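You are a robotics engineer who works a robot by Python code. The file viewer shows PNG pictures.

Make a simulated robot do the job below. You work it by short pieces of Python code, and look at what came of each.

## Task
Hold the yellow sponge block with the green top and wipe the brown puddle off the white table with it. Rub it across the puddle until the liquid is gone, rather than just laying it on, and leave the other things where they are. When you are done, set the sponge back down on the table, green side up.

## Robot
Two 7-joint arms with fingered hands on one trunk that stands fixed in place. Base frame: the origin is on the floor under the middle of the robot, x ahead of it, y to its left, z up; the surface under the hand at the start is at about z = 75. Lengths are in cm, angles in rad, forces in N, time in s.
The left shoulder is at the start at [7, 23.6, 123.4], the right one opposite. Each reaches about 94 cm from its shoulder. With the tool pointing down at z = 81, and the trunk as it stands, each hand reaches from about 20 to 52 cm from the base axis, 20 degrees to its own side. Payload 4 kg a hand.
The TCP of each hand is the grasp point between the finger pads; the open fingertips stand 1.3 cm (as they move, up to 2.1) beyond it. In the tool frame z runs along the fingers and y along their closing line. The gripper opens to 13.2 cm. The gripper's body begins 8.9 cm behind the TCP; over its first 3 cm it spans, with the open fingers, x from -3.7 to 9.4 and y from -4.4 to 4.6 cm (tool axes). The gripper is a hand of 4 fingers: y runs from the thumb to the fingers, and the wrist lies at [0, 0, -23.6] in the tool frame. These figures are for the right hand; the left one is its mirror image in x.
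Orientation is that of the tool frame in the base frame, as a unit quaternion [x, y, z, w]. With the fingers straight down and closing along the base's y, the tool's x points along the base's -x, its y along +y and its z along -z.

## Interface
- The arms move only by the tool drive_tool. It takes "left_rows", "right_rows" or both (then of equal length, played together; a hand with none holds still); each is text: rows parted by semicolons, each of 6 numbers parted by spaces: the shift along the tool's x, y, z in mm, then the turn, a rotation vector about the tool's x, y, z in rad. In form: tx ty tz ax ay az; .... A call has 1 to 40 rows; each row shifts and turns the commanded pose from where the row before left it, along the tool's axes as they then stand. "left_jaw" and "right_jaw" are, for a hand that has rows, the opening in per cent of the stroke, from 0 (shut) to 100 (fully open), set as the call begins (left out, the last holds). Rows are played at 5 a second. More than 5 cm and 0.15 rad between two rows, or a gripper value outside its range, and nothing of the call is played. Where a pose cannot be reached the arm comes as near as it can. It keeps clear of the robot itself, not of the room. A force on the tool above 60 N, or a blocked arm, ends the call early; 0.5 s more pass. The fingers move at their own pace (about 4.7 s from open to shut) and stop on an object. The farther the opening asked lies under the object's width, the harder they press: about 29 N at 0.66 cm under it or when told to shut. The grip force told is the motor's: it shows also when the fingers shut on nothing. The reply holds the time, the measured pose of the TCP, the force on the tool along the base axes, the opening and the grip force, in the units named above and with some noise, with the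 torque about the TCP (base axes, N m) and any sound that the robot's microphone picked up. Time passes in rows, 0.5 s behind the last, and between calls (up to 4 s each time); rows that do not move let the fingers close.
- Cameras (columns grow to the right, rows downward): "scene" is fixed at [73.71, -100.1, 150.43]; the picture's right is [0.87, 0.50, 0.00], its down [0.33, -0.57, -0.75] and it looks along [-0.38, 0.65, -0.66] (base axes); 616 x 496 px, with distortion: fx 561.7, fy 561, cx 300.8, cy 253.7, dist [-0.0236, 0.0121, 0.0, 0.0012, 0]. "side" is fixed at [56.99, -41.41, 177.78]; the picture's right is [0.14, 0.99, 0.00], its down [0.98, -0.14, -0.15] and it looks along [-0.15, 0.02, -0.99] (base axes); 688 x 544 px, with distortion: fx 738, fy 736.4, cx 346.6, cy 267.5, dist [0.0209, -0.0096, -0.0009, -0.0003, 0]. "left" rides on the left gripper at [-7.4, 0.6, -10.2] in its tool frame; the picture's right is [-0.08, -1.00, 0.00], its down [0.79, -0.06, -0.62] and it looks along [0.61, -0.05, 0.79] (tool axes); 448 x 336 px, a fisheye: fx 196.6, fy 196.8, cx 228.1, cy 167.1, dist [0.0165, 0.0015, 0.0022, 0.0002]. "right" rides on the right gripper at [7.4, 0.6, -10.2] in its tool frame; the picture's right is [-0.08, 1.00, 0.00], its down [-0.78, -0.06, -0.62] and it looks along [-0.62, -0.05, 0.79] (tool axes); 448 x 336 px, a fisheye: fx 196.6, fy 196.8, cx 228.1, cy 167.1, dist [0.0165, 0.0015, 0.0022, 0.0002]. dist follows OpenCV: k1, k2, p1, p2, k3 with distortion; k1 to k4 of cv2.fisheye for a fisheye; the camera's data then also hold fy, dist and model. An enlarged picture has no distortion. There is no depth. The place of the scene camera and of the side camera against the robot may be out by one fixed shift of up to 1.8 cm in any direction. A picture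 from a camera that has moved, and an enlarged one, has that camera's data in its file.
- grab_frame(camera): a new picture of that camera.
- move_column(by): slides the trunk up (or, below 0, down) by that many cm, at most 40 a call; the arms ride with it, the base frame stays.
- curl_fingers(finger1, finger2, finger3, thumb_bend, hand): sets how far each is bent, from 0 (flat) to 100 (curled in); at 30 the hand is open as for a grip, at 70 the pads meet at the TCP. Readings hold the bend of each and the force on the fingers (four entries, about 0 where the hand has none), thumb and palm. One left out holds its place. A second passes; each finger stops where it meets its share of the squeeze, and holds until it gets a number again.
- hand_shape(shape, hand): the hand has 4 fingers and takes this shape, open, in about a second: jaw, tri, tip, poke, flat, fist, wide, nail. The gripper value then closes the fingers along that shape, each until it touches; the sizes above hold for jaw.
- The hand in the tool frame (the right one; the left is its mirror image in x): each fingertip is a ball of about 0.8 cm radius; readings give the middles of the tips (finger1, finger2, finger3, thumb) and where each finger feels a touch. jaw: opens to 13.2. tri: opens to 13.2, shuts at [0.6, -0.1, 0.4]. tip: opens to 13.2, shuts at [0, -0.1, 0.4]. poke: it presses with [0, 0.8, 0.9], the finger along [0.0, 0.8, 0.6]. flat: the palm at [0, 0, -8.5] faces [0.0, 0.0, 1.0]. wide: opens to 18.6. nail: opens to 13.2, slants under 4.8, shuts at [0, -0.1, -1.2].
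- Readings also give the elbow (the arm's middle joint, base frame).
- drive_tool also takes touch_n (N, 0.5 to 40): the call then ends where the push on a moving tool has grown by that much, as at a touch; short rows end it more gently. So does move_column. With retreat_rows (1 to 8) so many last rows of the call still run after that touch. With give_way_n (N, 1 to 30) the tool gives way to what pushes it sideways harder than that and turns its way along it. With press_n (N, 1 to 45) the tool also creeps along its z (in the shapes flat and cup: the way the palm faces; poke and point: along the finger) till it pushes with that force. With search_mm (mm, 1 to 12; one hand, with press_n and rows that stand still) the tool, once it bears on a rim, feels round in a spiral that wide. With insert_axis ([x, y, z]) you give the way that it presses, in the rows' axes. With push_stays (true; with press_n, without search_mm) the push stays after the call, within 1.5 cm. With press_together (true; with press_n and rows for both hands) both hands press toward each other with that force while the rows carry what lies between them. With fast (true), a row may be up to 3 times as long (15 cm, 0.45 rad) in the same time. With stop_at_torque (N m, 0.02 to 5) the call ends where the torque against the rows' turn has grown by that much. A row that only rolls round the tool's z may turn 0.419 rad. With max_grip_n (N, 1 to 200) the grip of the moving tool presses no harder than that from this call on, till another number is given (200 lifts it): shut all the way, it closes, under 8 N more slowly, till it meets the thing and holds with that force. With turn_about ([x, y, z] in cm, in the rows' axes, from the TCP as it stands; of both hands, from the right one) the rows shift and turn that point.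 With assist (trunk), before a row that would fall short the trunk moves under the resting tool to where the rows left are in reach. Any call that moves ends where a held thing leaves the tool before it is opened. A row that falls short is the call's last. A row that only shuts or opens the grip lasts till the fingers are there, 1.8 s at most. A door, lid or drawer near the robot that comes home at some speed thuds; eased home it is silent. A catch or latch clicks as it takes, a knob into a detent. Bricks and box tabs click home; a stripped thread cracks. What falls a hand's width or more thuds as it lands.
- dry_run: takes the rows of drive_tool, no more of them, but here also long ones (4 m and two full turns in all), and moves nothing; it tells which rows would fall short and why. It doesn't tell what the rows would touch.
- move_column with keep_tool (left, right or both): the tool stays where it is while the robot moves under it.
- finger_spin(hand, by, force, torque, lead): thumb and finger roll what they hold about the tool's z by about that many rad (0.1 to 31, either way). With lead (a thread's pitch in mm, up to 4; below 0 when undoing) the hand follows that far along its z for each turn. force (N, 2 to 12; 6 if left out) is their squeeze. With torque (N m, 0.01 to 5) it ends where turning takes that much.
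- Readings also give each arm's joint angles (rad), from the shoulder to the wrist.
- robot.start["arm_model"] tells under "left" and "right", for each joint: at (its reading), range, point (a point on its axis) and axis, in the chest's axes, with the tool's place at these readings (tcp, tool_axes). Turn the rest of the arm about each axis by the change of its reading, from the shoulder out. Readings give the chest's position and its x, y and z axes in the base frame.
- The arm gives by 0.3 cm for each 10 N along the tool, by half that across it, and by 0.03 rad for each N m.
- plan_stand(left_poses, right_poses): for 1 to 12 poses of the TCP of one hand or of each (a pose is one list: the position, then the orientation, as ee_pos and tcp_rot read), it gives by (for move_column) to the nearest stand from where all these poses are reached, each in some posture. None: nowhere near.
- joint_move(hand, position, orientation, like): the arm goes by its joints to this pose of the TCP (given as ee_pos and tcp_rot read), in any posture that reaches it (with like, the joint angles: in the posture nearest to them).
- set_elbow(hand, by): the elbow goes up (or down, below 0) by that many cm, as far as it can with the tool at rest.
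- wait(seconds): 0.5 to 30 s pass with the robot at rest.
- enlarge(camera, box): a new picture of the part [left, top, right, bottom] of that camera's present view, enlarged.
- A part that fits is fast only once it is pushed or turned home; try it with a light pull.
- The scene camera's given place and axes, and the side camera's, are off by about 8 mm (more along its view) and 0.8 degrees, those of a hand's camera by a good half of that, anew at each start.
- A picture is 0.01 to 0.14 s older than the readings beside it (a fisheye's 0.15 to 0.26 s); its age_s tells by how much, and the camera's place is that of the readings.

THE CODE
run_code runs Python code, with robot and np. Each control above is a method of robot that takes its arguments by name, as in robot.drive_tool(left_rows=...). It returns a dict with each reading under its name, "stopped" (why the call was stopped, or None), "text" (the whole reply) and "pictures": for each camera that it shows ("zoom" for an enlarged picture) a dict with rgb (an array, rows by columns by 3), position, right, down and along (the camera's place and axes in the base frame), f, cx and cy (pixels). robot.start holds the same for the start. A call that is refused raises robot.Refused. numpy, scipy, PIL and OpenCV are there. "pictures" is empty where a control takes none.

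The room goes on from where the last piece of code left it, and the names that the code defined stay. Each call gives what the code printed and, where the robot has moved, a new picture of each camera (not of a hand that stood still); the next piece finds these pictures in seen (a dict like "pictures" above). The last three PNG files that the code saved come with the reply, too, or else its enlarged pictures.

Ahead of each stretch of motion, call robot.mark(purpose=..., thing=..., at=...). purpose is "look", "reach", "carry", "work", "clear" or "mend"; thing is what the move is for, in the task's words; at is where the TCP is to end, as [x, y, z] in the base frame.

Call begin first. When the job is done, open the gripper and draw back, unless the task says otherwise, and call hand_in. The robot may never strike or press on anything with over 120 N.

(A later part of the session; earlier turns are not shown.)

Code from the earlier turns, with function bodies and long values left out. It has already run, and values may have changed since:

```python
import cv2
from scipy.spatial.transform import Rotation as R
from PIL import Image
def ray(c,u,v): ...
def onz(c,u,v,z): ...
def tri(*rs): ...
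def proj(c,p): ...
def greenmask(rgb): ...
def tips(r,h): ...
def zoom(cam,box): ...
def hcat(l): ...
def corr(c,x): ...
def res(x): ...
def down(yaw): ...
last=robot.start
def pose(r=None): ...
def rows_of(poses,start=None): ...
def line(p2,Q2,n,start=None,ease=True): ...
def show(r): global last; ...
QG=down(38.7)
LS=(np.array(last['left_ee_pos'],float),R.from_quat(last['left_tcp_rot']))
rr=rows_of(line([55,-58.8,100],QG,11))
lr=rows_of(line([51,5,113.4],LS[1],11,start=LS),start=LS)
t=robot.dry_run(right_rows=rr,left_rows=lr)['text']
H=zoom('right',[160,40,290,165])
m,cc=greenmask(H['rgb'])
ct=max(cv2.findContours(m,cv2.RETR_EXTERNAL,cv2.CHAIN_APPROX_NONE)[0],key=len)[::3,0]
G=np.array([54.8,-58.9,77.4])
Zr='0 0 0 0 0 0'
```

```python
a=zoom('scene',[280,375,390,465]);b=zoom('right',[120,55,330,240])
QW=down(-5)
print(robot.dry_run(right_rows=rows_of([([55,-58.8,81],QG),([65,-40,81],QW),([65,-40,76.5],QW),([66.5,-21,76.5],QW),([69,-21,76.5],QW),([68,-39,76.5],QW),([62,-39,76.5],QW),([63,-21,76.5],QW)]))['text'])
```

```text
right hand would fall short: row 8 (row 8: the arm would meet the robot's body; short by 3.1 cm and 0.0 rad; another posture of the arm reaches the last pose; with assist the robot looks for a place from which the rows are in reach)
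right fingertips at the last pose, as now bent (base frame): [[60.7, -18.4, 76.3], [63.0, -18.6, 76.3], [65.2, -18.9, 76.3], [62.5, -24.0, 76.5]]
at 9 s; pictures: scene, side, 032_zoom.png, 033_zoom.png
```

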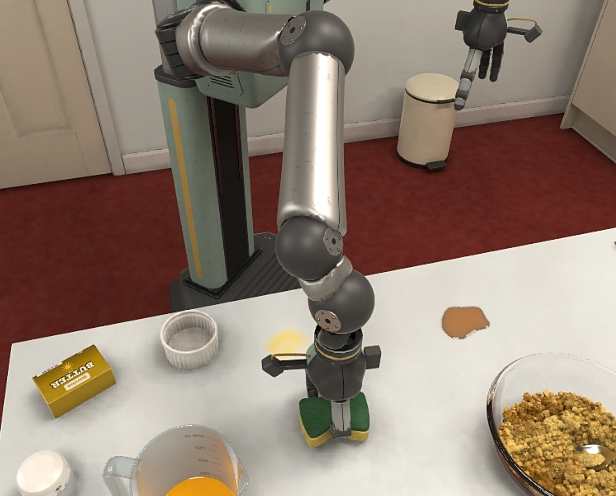

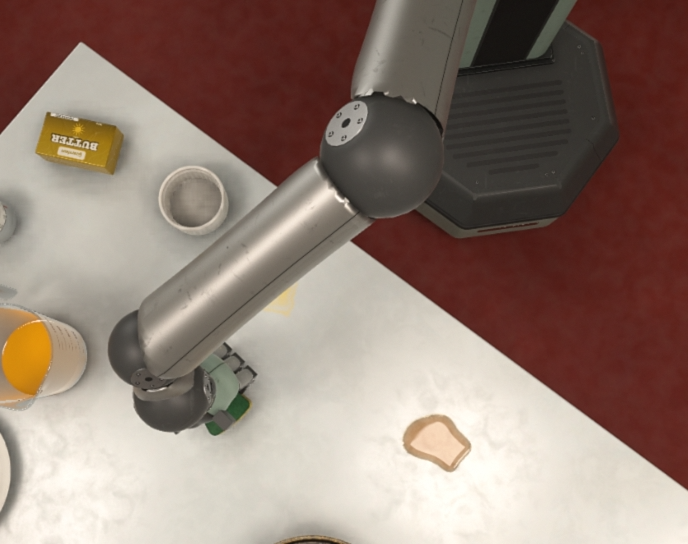

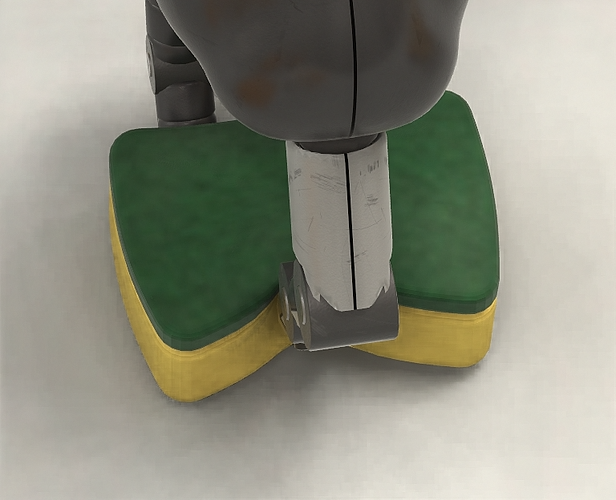

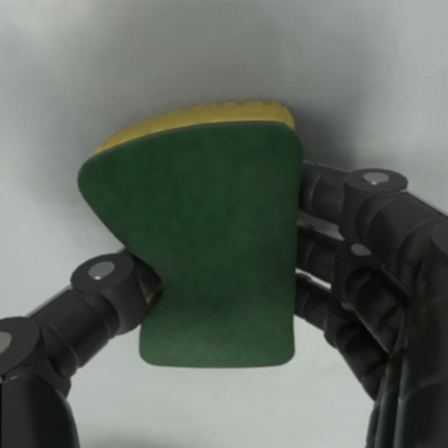

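```python
U=np.array([np.cos(np.radians(-5)),np.sin(np.radians(-5)),0]);V=np.array([-U[1],U[0],0])
PC=np.array([65.6,-30.4,0])
S=PC-8*V+[0,0,78.2]
def arc(p2,Q2,h,n):
    p,Q=pose();a=(Q.inv()*Q2).as_rotvec();o=[];p2=np.array(p2,float)
    for i in range(1,n+1):
        t=i/n;s=3*t*t-2*t**3
        o.append((p+(p2-p)*s+[0,0,h*4*t*(1-t)],Q*R.from_rotvec(a*s)))
    return o
robot.mark(purpose='carry',thing='yellow sponge block with the green top',at=list(S-[0,0,1.1]))
show(robot.drive_tool(right_rows=rows_of(arc(S,QW,5.5,13))))
if last['stopped'] is None:
    show(robot.drive_tool(right_rows='0 0 4 0 0 0;0 0 4 0 0 0;0 0 2 0 0 0;0 0 2 0 0 0;'+Zr+';'+Zr,touch_n=4))
```

```text
stopped None
time_s: 12.3
left_ee_pos: [51.04, 5.17, 99.54]
left_force: [0.1, -0.1, 0.0]
right_ee_pos: [64.85, -38.51, 78.41]
right_tcp_rot: [0.04, 0.999, 0.002, -0.001]
right_force: [-0.5, 0.4, 0.6]
right_ft_torque: [0.01, -0.05, -0.01]
right_gripper_width: 4.46
right_gripper_force: 0.2
right_shape: jaw
right_bend: [59.0, 59.0, 59.0, 53.0]
right_finger forces: [0.0, 0.0, 0.1, 0.1, 0.0, 0.1]
right_fingertips: [[2.33, 2.68, 0.58], [0.09, 2.58, 0.65], [-2.32, 2.59, 0.46], [0.05, -3.86, 0.43]]
right_joint angles: [1.895, -0.079, 2.267, 1.14, 1.075, 0.559, 2.133]
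right_elbow: [40.71, -23.1, 118.44]
right joints allow a turn about the tool's z of: [1.047, -5.411]
trunk travel left (down, up): [-57.3, 36.7]
chest position: [0.45, -0.18, 109.36]
chest axes: [[1.0, 0.0, -0.0042], [0.0, 1.0, 0.0008], [0.0042, -0.0008, 1.0]]
stopped None
time_s: 13.7
left_ee_pos: [51.03, 5.2, 99.54]
left_force: [0.4, -0.1, 1.1]
right_ee_pos: [64.87, -38.44, 77.19]
right_tcp_rot: [0.04, 0.999, 0.002, -0.001]
right_force: [0.4, 1.2, 1.8]
right_mean force: [0.11, 0.4, 1.51]
right_ft_torque: [-0.03, 0.02, -0.01]
right_gripper_width: 4.5
right_gripper_force: 0.8
right_shape: jaw
right_bend: [59.0, 59.0, 59.0, 53.0]
right_finger forces: [0.0, 0.0, 0.0, 0.0, 0.0, 0.1]
right_fingertips: [[2.33, 2.68, 0.58], [0.09, 2.58, 0.65], [-2.32, 2.59, 0.46], [0.05, -3.86, 0.43]]
right_joint angles: [1.874, -0.079, 2.272, 1.136, 1.061, 0.545, 2.129]
right_elbow: [40.72, -23.16, 118.04]
right joints allow a turn about the tool's z of: [1.047, -5.411]
trunk travel left (down, up): [-57.3, 36.7]
chest position: [0.42, -0.15, 109.36]
chest axes: [[1.0, 0.0, -0.004], [0.0, 1.0, 0.0006], [0.004, -0.0006, 1.0]]
at 14 s; pictures: scene, right, side
```

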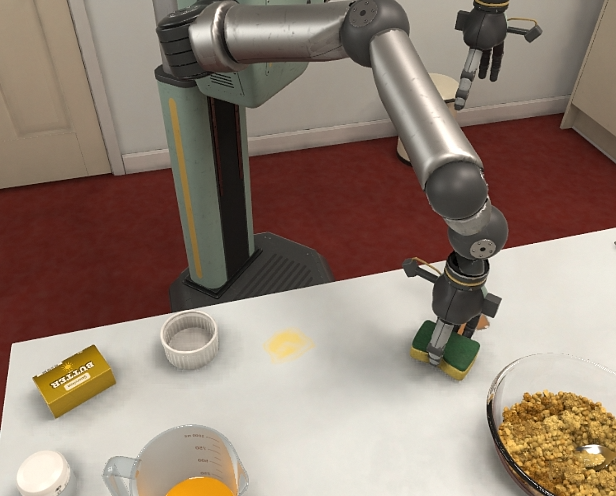

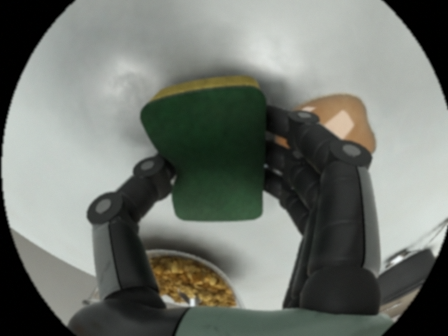

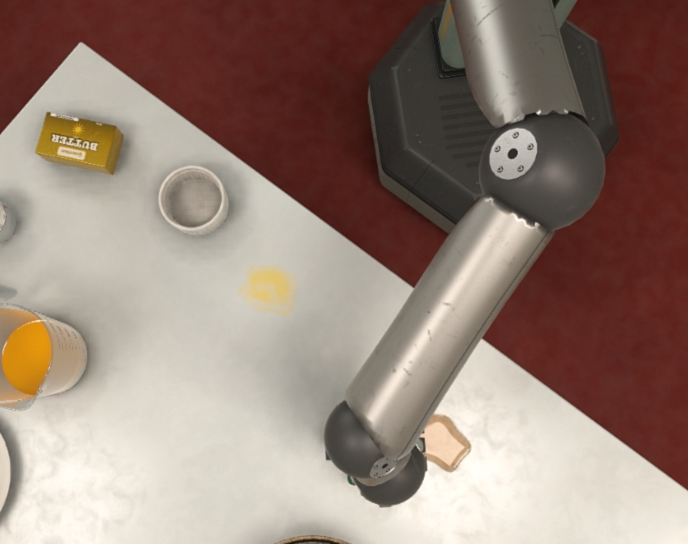

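```python
def stroke(dx,dy,n):
    s=(1-np.cos(np.pi*np.arange(n+1)/n))/2*.6+.4*np.arange(n+1)/n
    return ['%.2f %.2f 0 0 0 0'%(dx*10*d,dy*10*d) for d in np.diff(s)]
rw=';'.join([Zr]+stroke(0,14,9)+stroke(0,-14,9))
t=robot.dry_run(right_rows=rw)['text'];print(t)
if t.startswith('every row'):
    robot.mark(purpose='work',thing='wipe the brown puddle with the sponge',at=[64.9,-38.4,76.9])
    show(robot.drive_tool(right_rows=rw,right_jaw=28,press_n=3.5))
    a=zoom('scene',[390,270,530,390]);b=zoom('right',[120,40,400,250])
```

```text
every row is in reach
right fingertips at the last pose, as now bent (base frame): [[62.7, -35.6, 76.6], [65.0, -35.9, 76.6], [67.3, -36.0, 76.7], [64.4, -42.2, 76.8]]
stopped None
time_s: 19.0
left_ee_pos: [50.93, 5.27, 99.56]
left_force: [0.5, 0.2, -0.2]
right_ee_pos: [64.76, -38.23, 76.97]
right_tcp_rot: [0.04, 0.999, 0.003, 0.0]
right_force: [1.0, 1.7, 3.6]
right_ft_torque: [0.05, 0.01, 0.01]
right_gripper_width: 3.74
right_gripper_force: 1.0
right_shape: jaw
right_bend: [60.0, 60.0, 61.0, 56.0]
right_finger forces: [0.0, 0.0, 0.0, 0.0, 0.0, 0.0]
right_fingertips: [[2.3, 2.4, 0.6], [0.04, 2.4, 0.57], [-2.28, 2.37, 0.5], [-0.03, -3.29, 0.39]]
right_joint angles: [1.871, -0.08, 2.274, 1.138, 1.061, 0.539, 2.128]
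right_elbow: [40.74, -23.19, 117.43]
right joints allow a turn about the tool's z of: [1.047, -5.411]
trunk travel left (down, up): [-57.3, 36.7]
chest position: [0.36, 0.04, 109.37]
chest axes: [[1.0, 0.0, -0.0037], [0.0, 1.0, 0.0003], [0.0037, -0.0003, 1.0]]
at 19 s; pictures: scene, right, side, 041_zoom.png, 042_zoom.png
```

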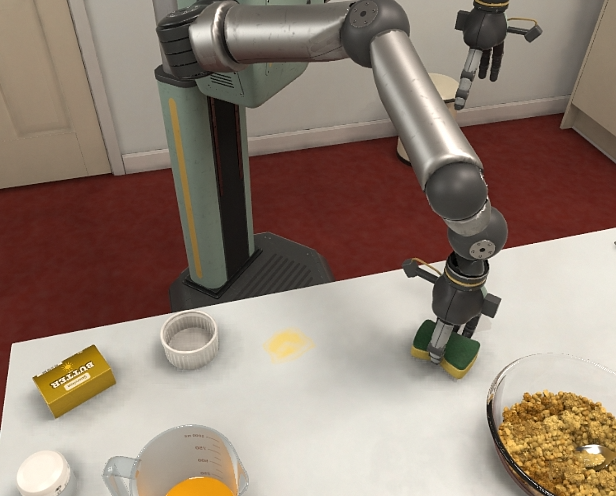

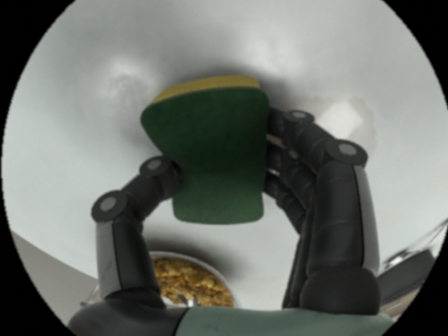

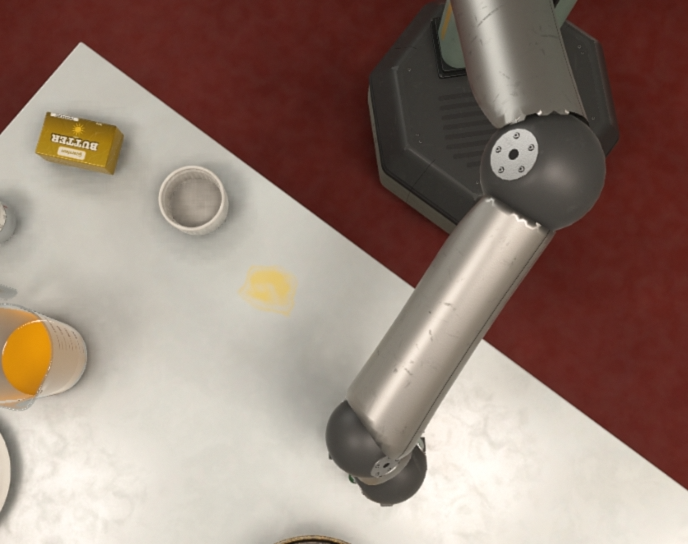

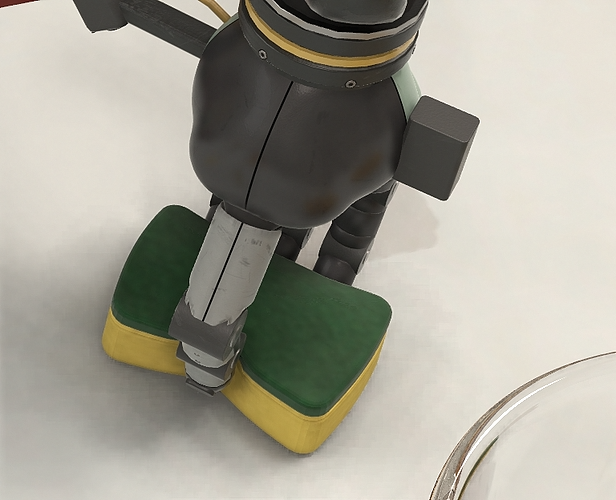

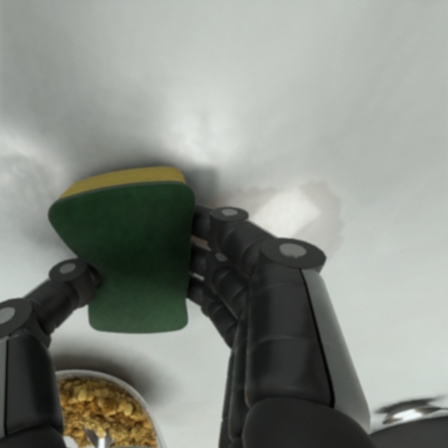

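```python
rw=';'.join(stroke(-1,14.5,9)+stroke(1.8,-15,9)+stroke(-.6,14.7,9)+stroke(-.2,-15.4,9))
t=robot.dry_run(right_rows=rw)['text'];print(t)
if t.startswith('every row'):
    robot.mark(purpose='work',thing='wipe the brown puddle with the sponge',at=[64.7,-39.4,76.9])
    show(robot.drive_tool(right_rows=rw,press_n=4))
    a=zoom('scene',[410,280,520,380]);b=zoom('right',[240,60,400,220])
```

```text
every row is in reach
right fingertips at the last pose, as now bent (base frame): [[62.6, -37.1, 76.2], [64.9, -37.3, 76.2], [67.2, -37.6, 76.3], [64.4, -43.0, 76.4]]
stopped None
time_s: 26.7
left_ee_pos: [50.91, 5.24, 99.65]
left_force: [-0.2, -0.5, 0.1]
right_ee_pos: [64.75, -39.43, 76.73]
right_tcp_rot: [0.04, 0.999, 0.003, 0.0]
right_force: [0.4, 2.6, 3.6]
right_ft_torque: [0.04, -0.02, 0.0]
right_gripper_width: 3.81
right_gripper_force: 3.7
right_shape: jaw
right_bend: [60.0, 60.0, 61.0, 56.0]
right_finger forces: [0.0, 0.1, 0.0, 0.1, 0.0, 0.0]
right_fingertips: [[2.3, 2.4, 0.6], [0.04, 2.4, 0.57], [-2.28, 2.37, 0.5], [-0.03, -3.29, 0.39]]
right_joint angles: [1.862, -0.054, 2.269, 1.119, 1.063, 0.543, 2.119]
right_elbow: [40.86, -24.05, 117.41]
right joints allow a turn about the tool's z of: [1.047, -5.411]
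trunk travel left (down, up): [-57.3, 36.7]
chest position: [0.35, 0.05, 109.37]
chest axes: [[1.0, 0.0, -0.0036], [0.0, 1.0, 0.0002], [0.0036, -0.0002, 1.0]]
at 27 s; pictures: scene, right, side, 046_zoom.png, 047_zoom.png
```

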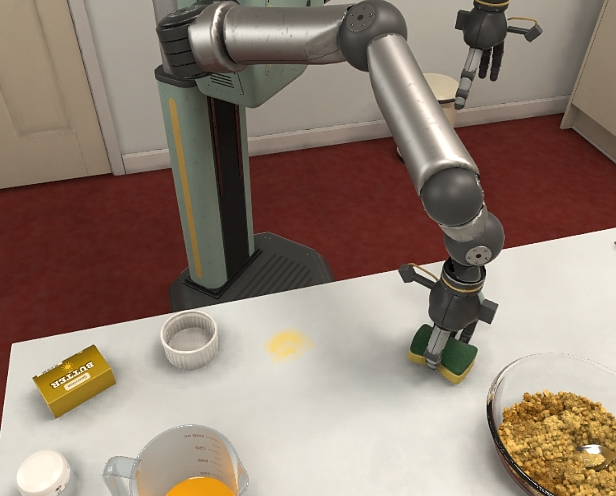

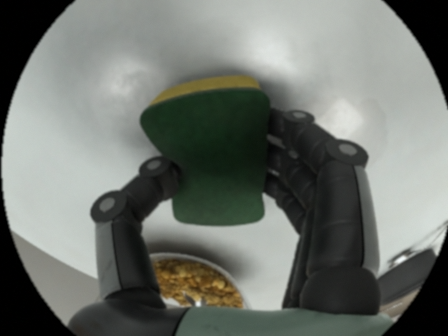

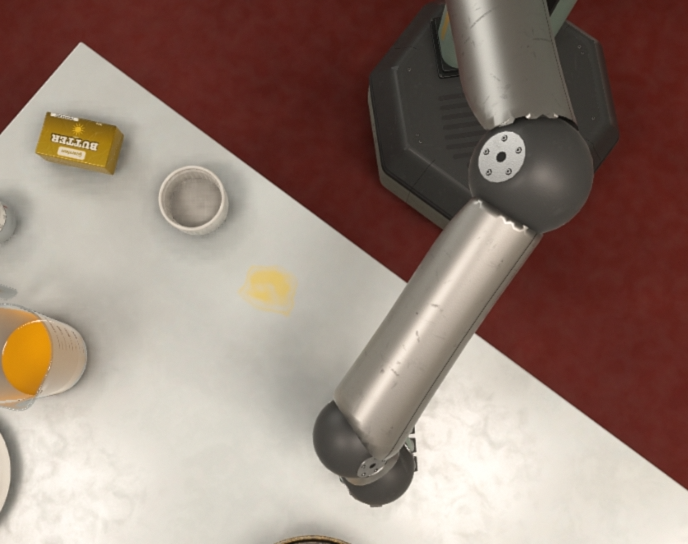

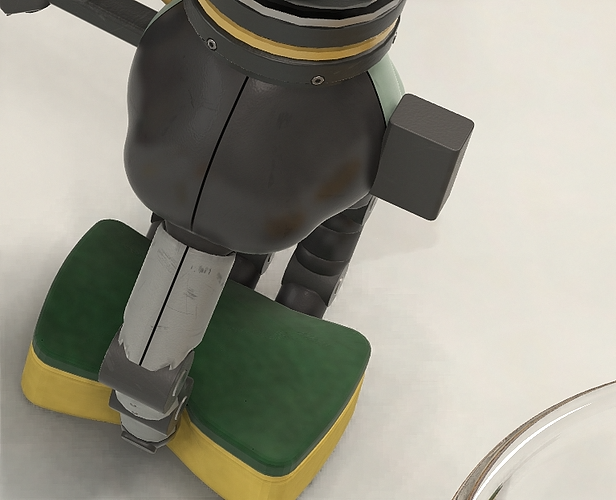

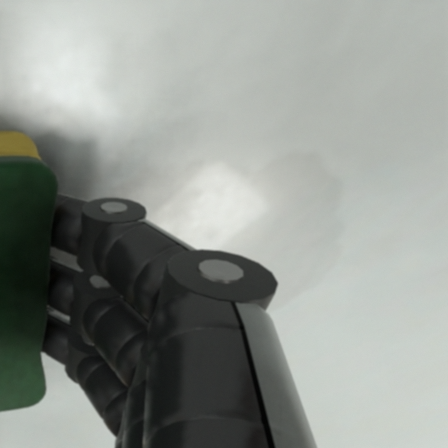

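```python
def enh(im,lo=None,hi=None):
    g=cv2.GaussianBlur(im,(0,0),1.2).astype(float);m=g.mean(2)>140
    med=np.median(g[m],axis=0);return np.clip((g-med)*5+150,0,255).astype(np.uint8)
c=zoom('side',[380,390,500,495])
Image.fromarray(hcat([enh(a['rgb']),enh(b['rgb'])])).save('a.png');Image.fromarray(hcat([c['rgb'],enh(c['rgb'])])).save('b.png')
for uv in [(315,152),(340,190),(335,250),(290,297),(160,190)]: print(onz(b,*uv,75.1))
```

```text
[ 62.15 -27.92  75.1 ]
[ 63.65 -26.5   75.1 ]
[ 66.21 -25.56  75.1 ]
[ 68.4  -26.41  75.1 ]
[ 62.64 -32.75  75.1 ]
at 27 s; pictures: a.png, b.png
```

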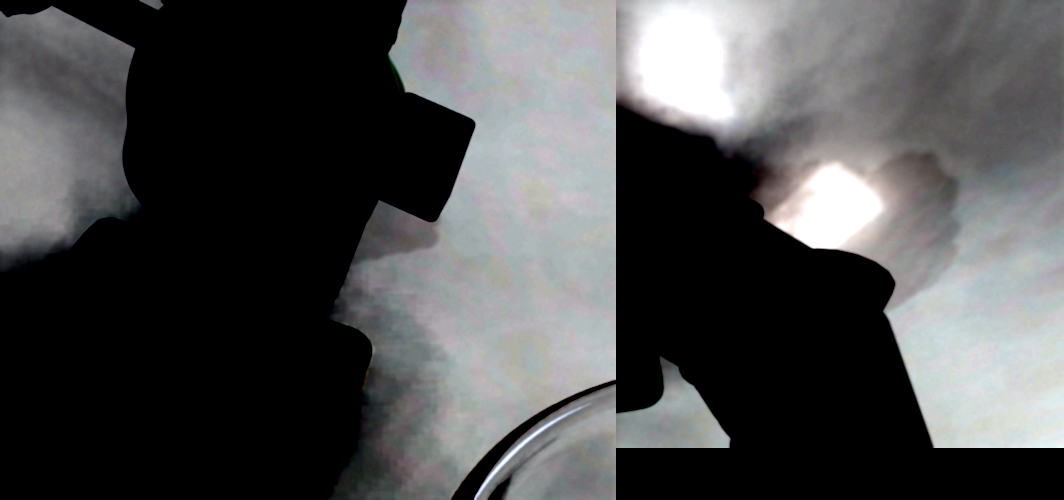

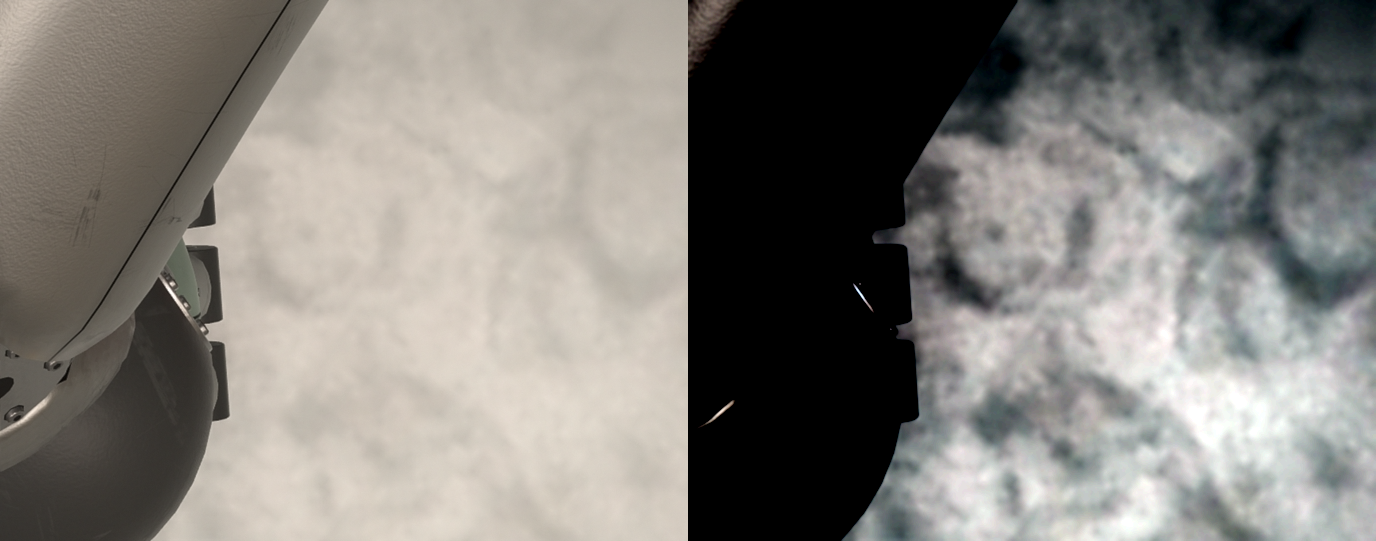

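```python
a_prev,b_prev=a,b
rw=';'.join(stroke(-.8,16,9)+stroke(1.3,-15,9)+stroke(-.4,15,9)+stroke(-.1,-16.2,9))
t=robot.dry_run(right_rows=rw)['text'];print(t)
if t.startswith('every row'):
    robot.mark(purpose='work',thing='wipe the brown puddle with the sponge',at=[64.7,-39.5,76.8])
    show(robot.drive_tool(right_rows=rw,press_n=3.5))
    a=zoom('scene',[410,280,520,380]);b=zoom('right',[240,60,400,220])
    Image.fromarray(hcat([a['rgb'],b['rgb']])).save('a.png');Image.fromarray(hcat([enh(a['rgb']),enh(b['rgb'])])).save('b.png')
```

```text
every row is in reach
right fingertips at the last pose, as now bent (base frame): [[62.6, -37.3, 76.1], [64.9, -37.5, 76.1], [67.1, -37.8, 76.2], [64.4, -43.2, 76.2]]
stopped None
time_s: 34.4
left_ee_pos: [50.93, 5.2, 99.64]
left_force: [-0.1, -0.1, -0.1]
right_ee_pos: [64.66, -39.68, 76.98]
right_tcp_rot: [0.041, 0.999, 0.004, -0.001]
right_force: [-0.4, 3.0, 2.7]
right_ft_torque: [0.04, 0.01, 0.0]
right_gripper_width: 3.86
right_gripper_force: 6.7
right_shape: jaw
right_bend: [60.0, 60.0, 60.0, 56.0]
right_finger forces: [0.1, 0.1, 0.1, 0.0, 0.0, 0.0]
right_fingertips: [[2.3, 2.4, 0.6], [0.04, 2.4, 0.57], [-2.36, 2.42, 0.67], [-0.11, -3.36, 0.3]]
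right_joint angles: [1.864, -0.051, 2.267, 1.119, 1.065, 0.545, 2.115]
right_elbow: [40.8, -24.11, 117.37]
right joints allow a turn about the tool's z of: [1.047, -5.411]
trunk travel left (down, up): [-57.3, 36.7]
chest position: [0.35, 0.05, 109.37]
chest axes: [[1.0, 0.0, -0.0037], [0.0, 1.0, 0.0002], [0.0037, -0.0002, 1.0]]
at 34 s; pictures: scene, side, a.png, b.png
```

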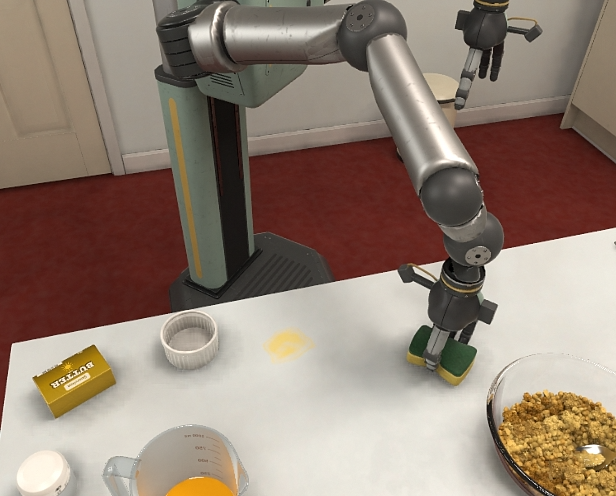

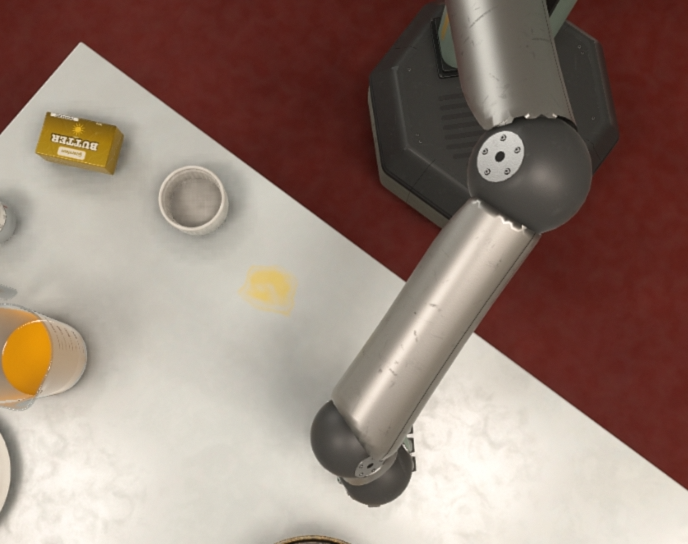

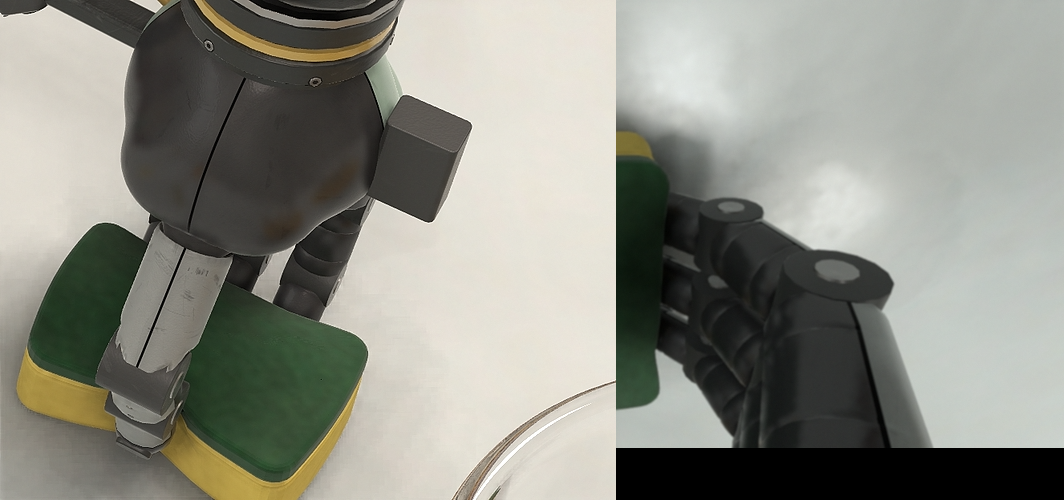

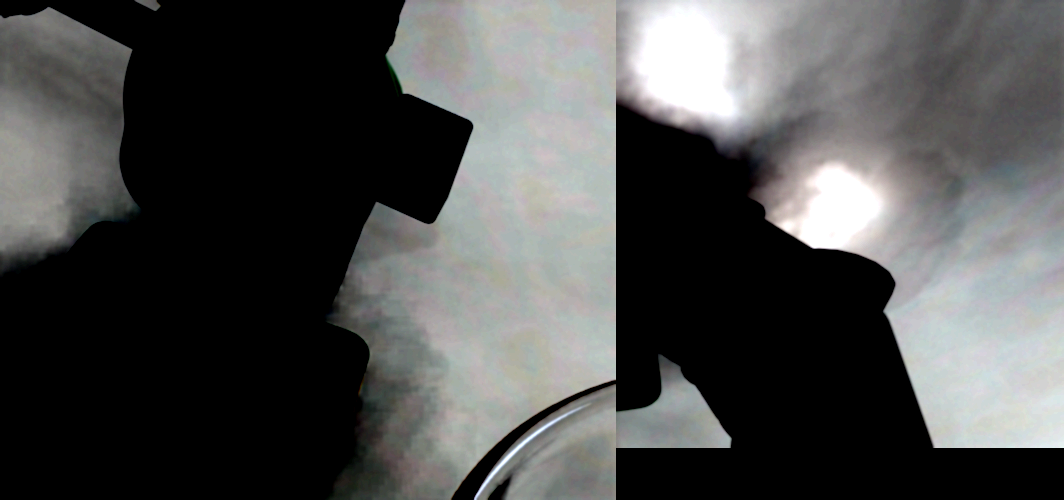

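```python
d=zoom('left',[365,10,448,95])
Image.fromarray(hcat([d['rgb'],enh(d['rgb'])])).save('a.png')
for im in (a_prev,a):
    print(im['rgb'][232:248,385:420].reshape(-1,3).mean(0)-im['rgb'][262:278,390:425].reshape(-1,3).mean(0))
```

```text
[ -9.04 -10.94 -11.45]
[-5.24 -6.45 -6.72]
at 34 s; pictures: a.png
```

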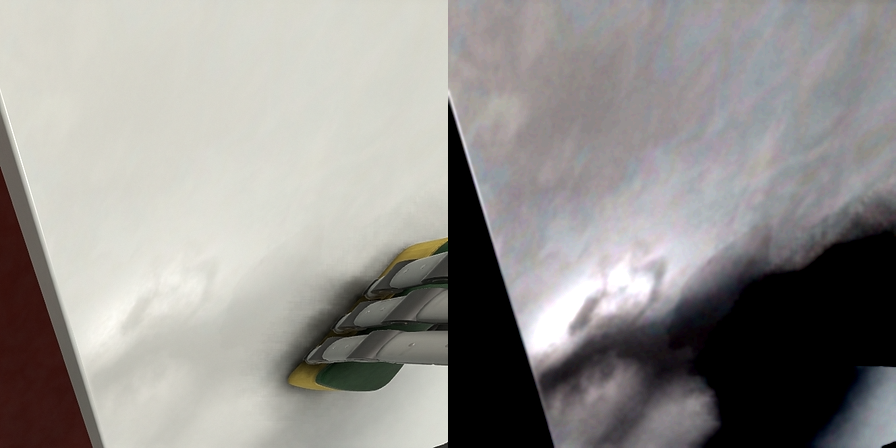

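```python
E=np.array([54.8,-58.7,77.25])
robot.mark(purpose='carry',thing='yellow sponge block with the green top',at=list(E))
path=arc(E+[0,0,.7],QG,5,13)+[(E+[0,0,.25],QG),(E,QG)]
show(robot.drive_tool(right_rows=rows_of(path)))
a=zoom('scene',[400,275,520,385]);c=zoom('side',[350,380,500,500])
Image.fromarray(hcat([a['rgb'],enh(a['rgb'])])).save('a.png');Image.fromarray(hcat([c['rgb'],zoom('scene',[280,375,390,465])['rgb']])).save('b.png')
```

```text
stopped None
time_s: 38.0
left_ee_pos: [50.9, 5.14, 99.55]
left_force: [-0.2, -0.4, -0.2]
right_ee_pos: [54.8, -58.91, 77.09]
right_tcp_rot: [-0.331, 0.943, -0.003, 0.0]
right_force: [-1.6, -0.2, 2.1]
right_ft_torque: [-0.03, -0.02, 0.01]
right_gripper_width: 3.86
right_gripper_force: 5.4
right_shape: jaw
right_bend: [60.0, 61.0, 61.0, 55.0]
right_finger forces: [0.0, 0.0, 0.0, 0.0, 0.0, 0.0]
right_fingertips: [[2.3, 2.4, 0.6], [0.04, 2.29, 0.6], [-2.32, 2.29, 0.7], [-0.11, -3.36, 0.3]]
right_joint angles: [1.803, 0.244, 2.005, 1.108, 1.213, 0.412, 1.087]
right_elbow: [39.36, -34.49, 115.64]
right joints allow a turn about the tool's z of: [2.443, -4.189]
trunk travel left (down, up): [-57.3, 36.7]
chest position: [0.35, -0.17, 109.42]
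chest axes: [[1.0, -0.0001, -0.0036], [0.0001, 1.0, 0.0013], [0.0036, -0.0013, 1.0]]
at 38 s; pictures: scene, right, side, a.png, b.png
```

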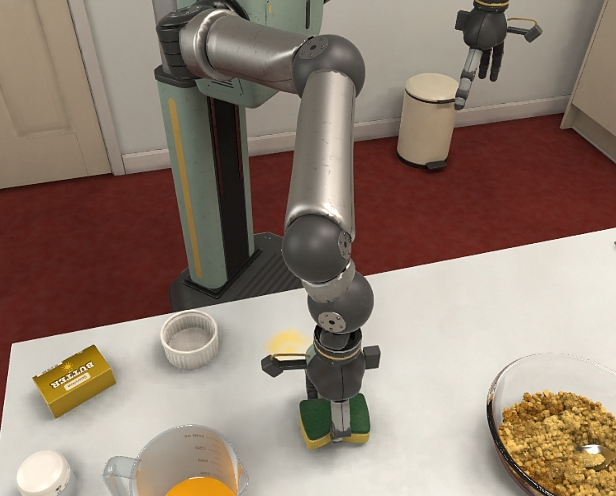

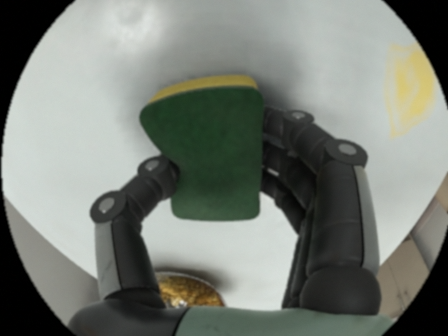

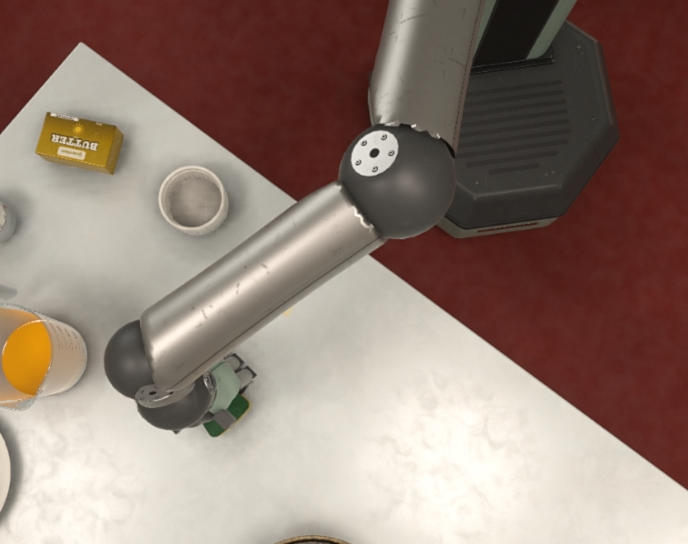

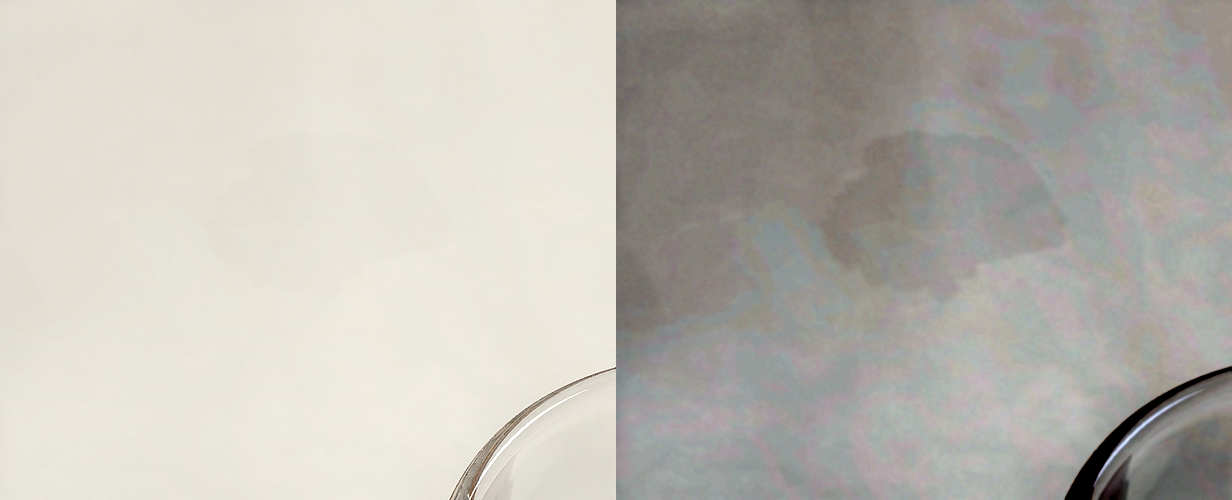

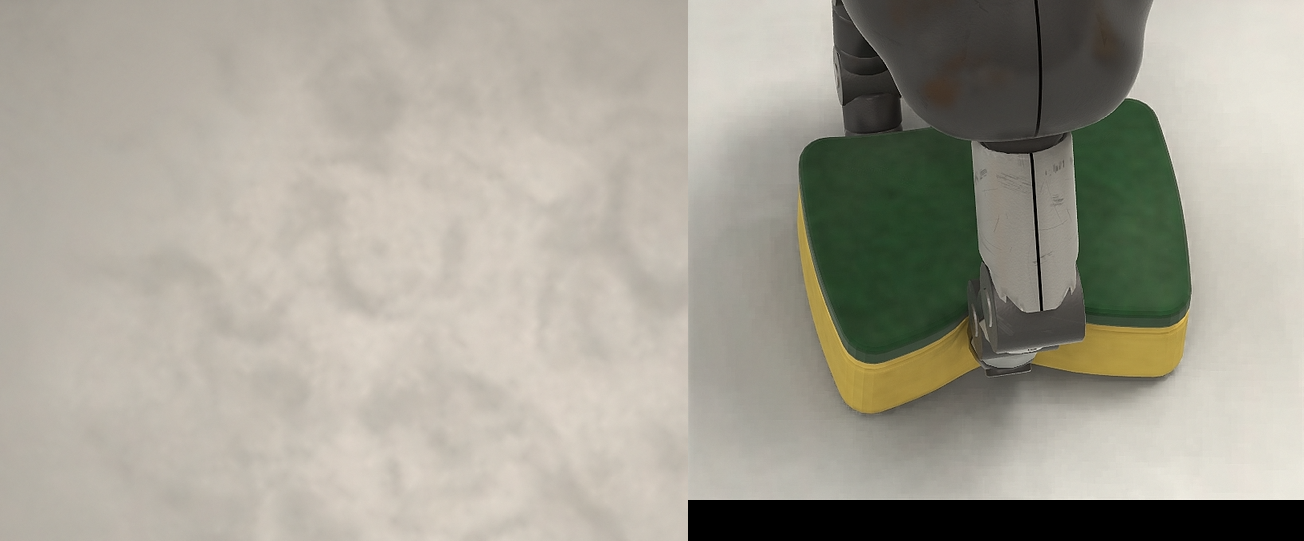

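```python
a34=np.array(Image.open('/workdir/runs/start0/a.png')) if False else None
import glob
print(sorted(glob.glob('*zoom.png')))
an=zoom('scene',[410,280,520,380])
def prof(im):
    im=im.astype(float);o=[]
    for k in range(-15,16,3):
        xs=np.arange(385,425);ys=np.round(256-(xs-385)*.25+k).astype(int)
        o.append(np.mean([im[ys+j,xs].mean(0) for j in(-1,0,1)],axis=0))
    return np.array(o)
print(prof(a_prev['rgb']).T);print(prof(an['rgb']).T)
for f in sorted(glob.glob('*zoom.png'))[-9:]:
    im=np.array(Image.open(f).convert('RGB'))
    if im.shape==an['rgb'].shape: print(f,prof(im)[:,1])
```

```text
[]
[[213.89 214.24 214.3  214.71 215.05 217.98 222.32 222.62 222.67 222.53 222.29]
 [207.88 208.17 208.48 208.91 209.14 212.12 217.11 217.97 218.42 218.48 218.44]
 [197.17 197.34 197.23 197.48 198.12 201.74 206.98 207.9  208.12 208.11 207.81]]
[[233.22 233.18 233.18 233.47 233.75 235.35 237.2  237.08 236.83 236.72 237.04]
 [228.48 228.45 228.46 228.73 228.72 230.17 232.22 232.86 232.82 232.98 233.36]
 [218.11 217.67 217.55 217.74 218.22 220.17 222.04 222.33 222.45 222.76 222.89]]
at 38 s; pictures: 061_zoom.png
```

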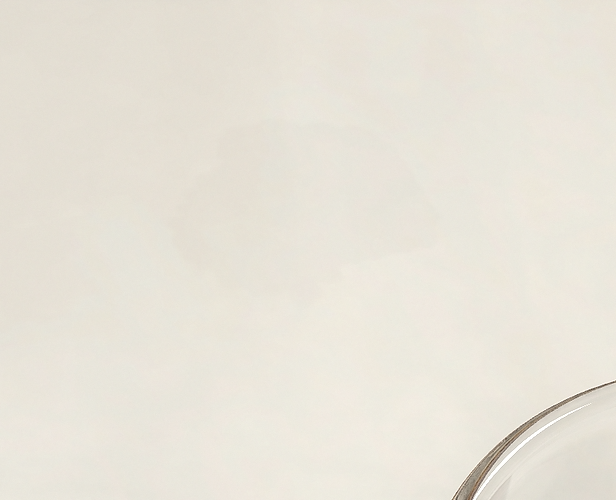

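```python
last=robot.wait(seconds=5)
an2=zoom('scene',[410,280,520,380]);print(last['time_s']);print(prof(an2['rgb']).T)
```

```text
43.0
[[232.89 233.13 233.28 233.54 233.69 235.08 236.97 237.28 236.83 236.67 237.08]
 [228.41 228.45 228.59 228.58 228.68 229.96 232.37 232.66 232.8  232.86 233.43]
 [217.8  217.6  217.49 217.88 218.28 219.63 221.86 222.61 222.61 222.71 222.79]]
at 43 s; pictures: scene, side, 063_zoom.png
```

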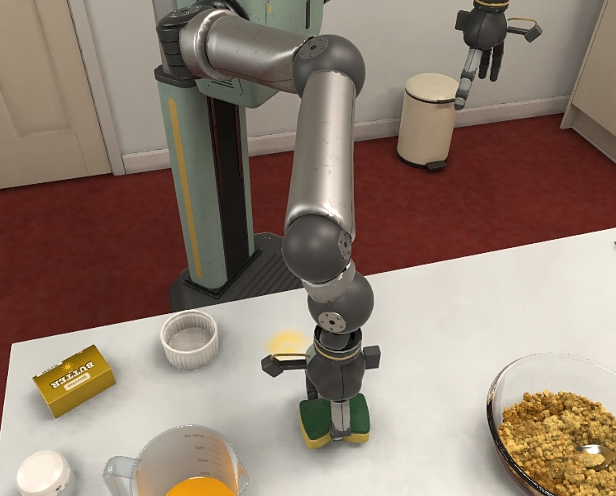

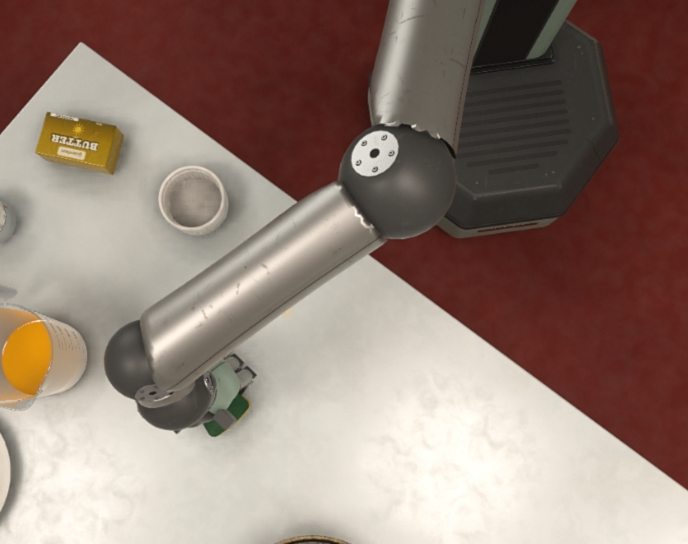

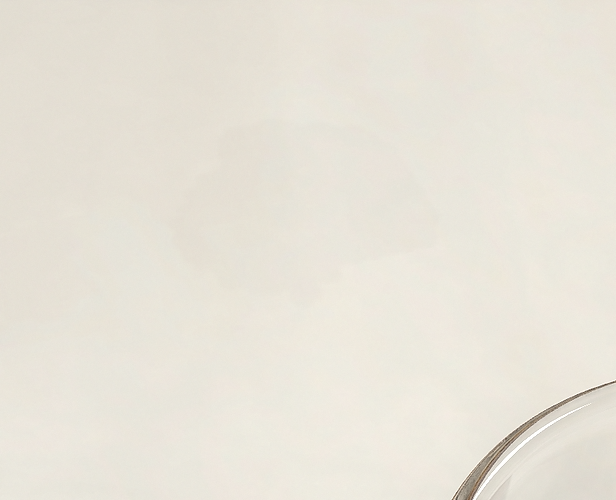

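```python
robot.mark(purpose='clear',thing='yellow sponge block with the green top',at=[52,-55,92])
last=robot.drive_tool(right_rows=Zr,right_jaw=75)
print(last['stopped'],last['right_gripper_width'],last['right_force'])
if last['right_gripper_width']>8.5:
    p,Q=pose()
    path=[(p+d,Q) for d in np.array([[0,0,1],[0,0,3],[0,0,5.5],[-.5,.7,8.3],[-1.4,1.9,11.2],[-2.3,3.2,13.6],[-2.8,3.9,14.9]])]
    show(robot.drive_tool(right_rows=rows_of(path)))
a=zoom('scene',[270,360,400,465])
```

```text
None 9.73 [-0.4, -0.4, -0.3]
stopped None
time_s: 46.2
left_ee_pos: [50.92, 5.14, 99.53]
left_force: [0.1, -0.3, -0.3]
right_ee_pos: [51.94, -54.94, 92.15]
right_tcp_rot: [-0.331, 0.943, -0.004, 0.001]
right_force: [0.5, -0.1, 0.2]
right_ft_torque: [0.01, -0.02, -0.02]
right_gripper_width: 9.79
right_gripper_force: 0.1
right_shape: jaw
right_bend: [40.0, 40.0, 40.0, 40.0]
right_finger forces: [0.0, 0.1, 0.0, 0.0, 0.0, 0.1]
right_fingertips: [[2.32, 5.79, 0.51], [0.05, 5.77, 0.46], [-2.26, 5.67, 0.55], [-0.04, -6.05, 0.27]]
right_joint angles: [2.173, 0.089, 1.976, 1.407, 1.204, 0.656, 0.969]
right_elbow: [36.09, -29.74, 128.24]
right joints allow a turn about the tool's z of: [2.618, -4.014]
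trunk travel left (down, up): [-57.3, 36.7]
chest position: [0.44, -0.12, 109.37]
chest axes: [[1.0, 0.0, -0.0037], [0.0, 1.0, 0.0011], [0.0037, -0.0011, 1.0]]
at 46 s; pictures: scene, right, side, 067_zoom.png
```

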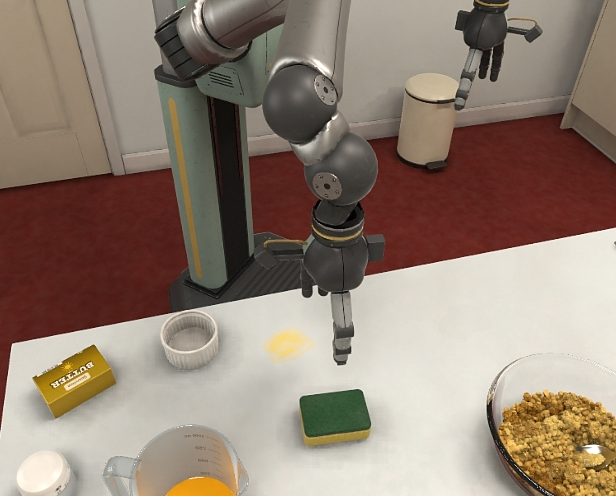

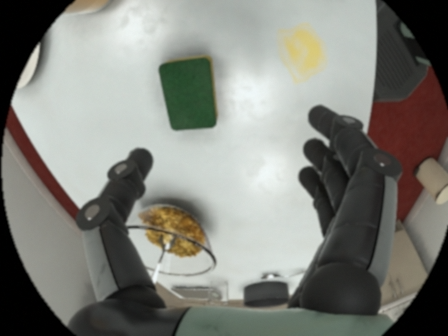

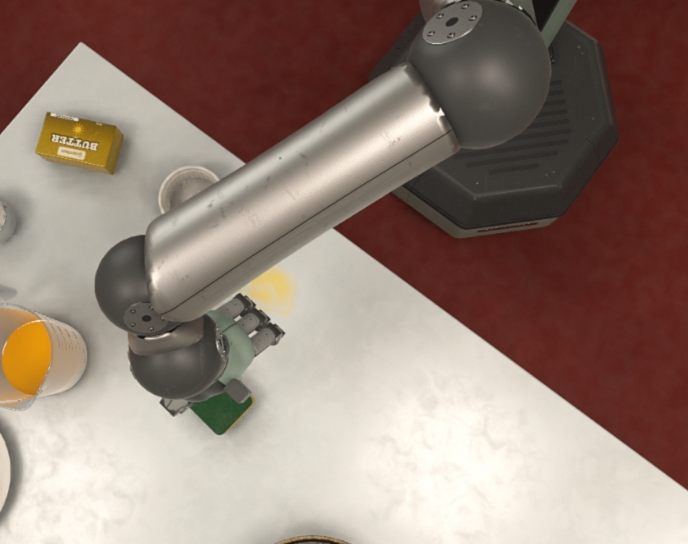

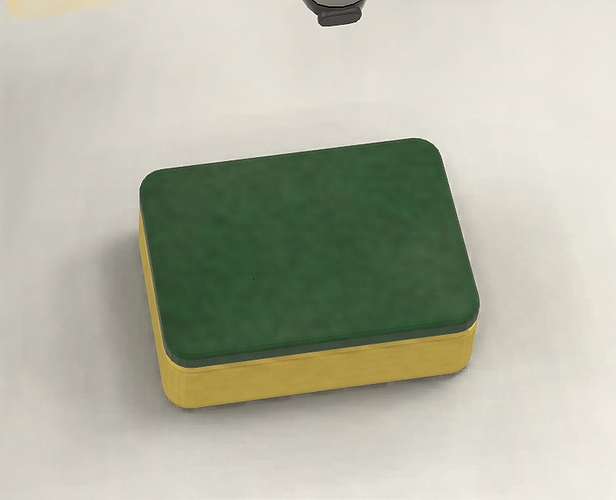

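Request:
hand_in()

```text
Handed in.
```

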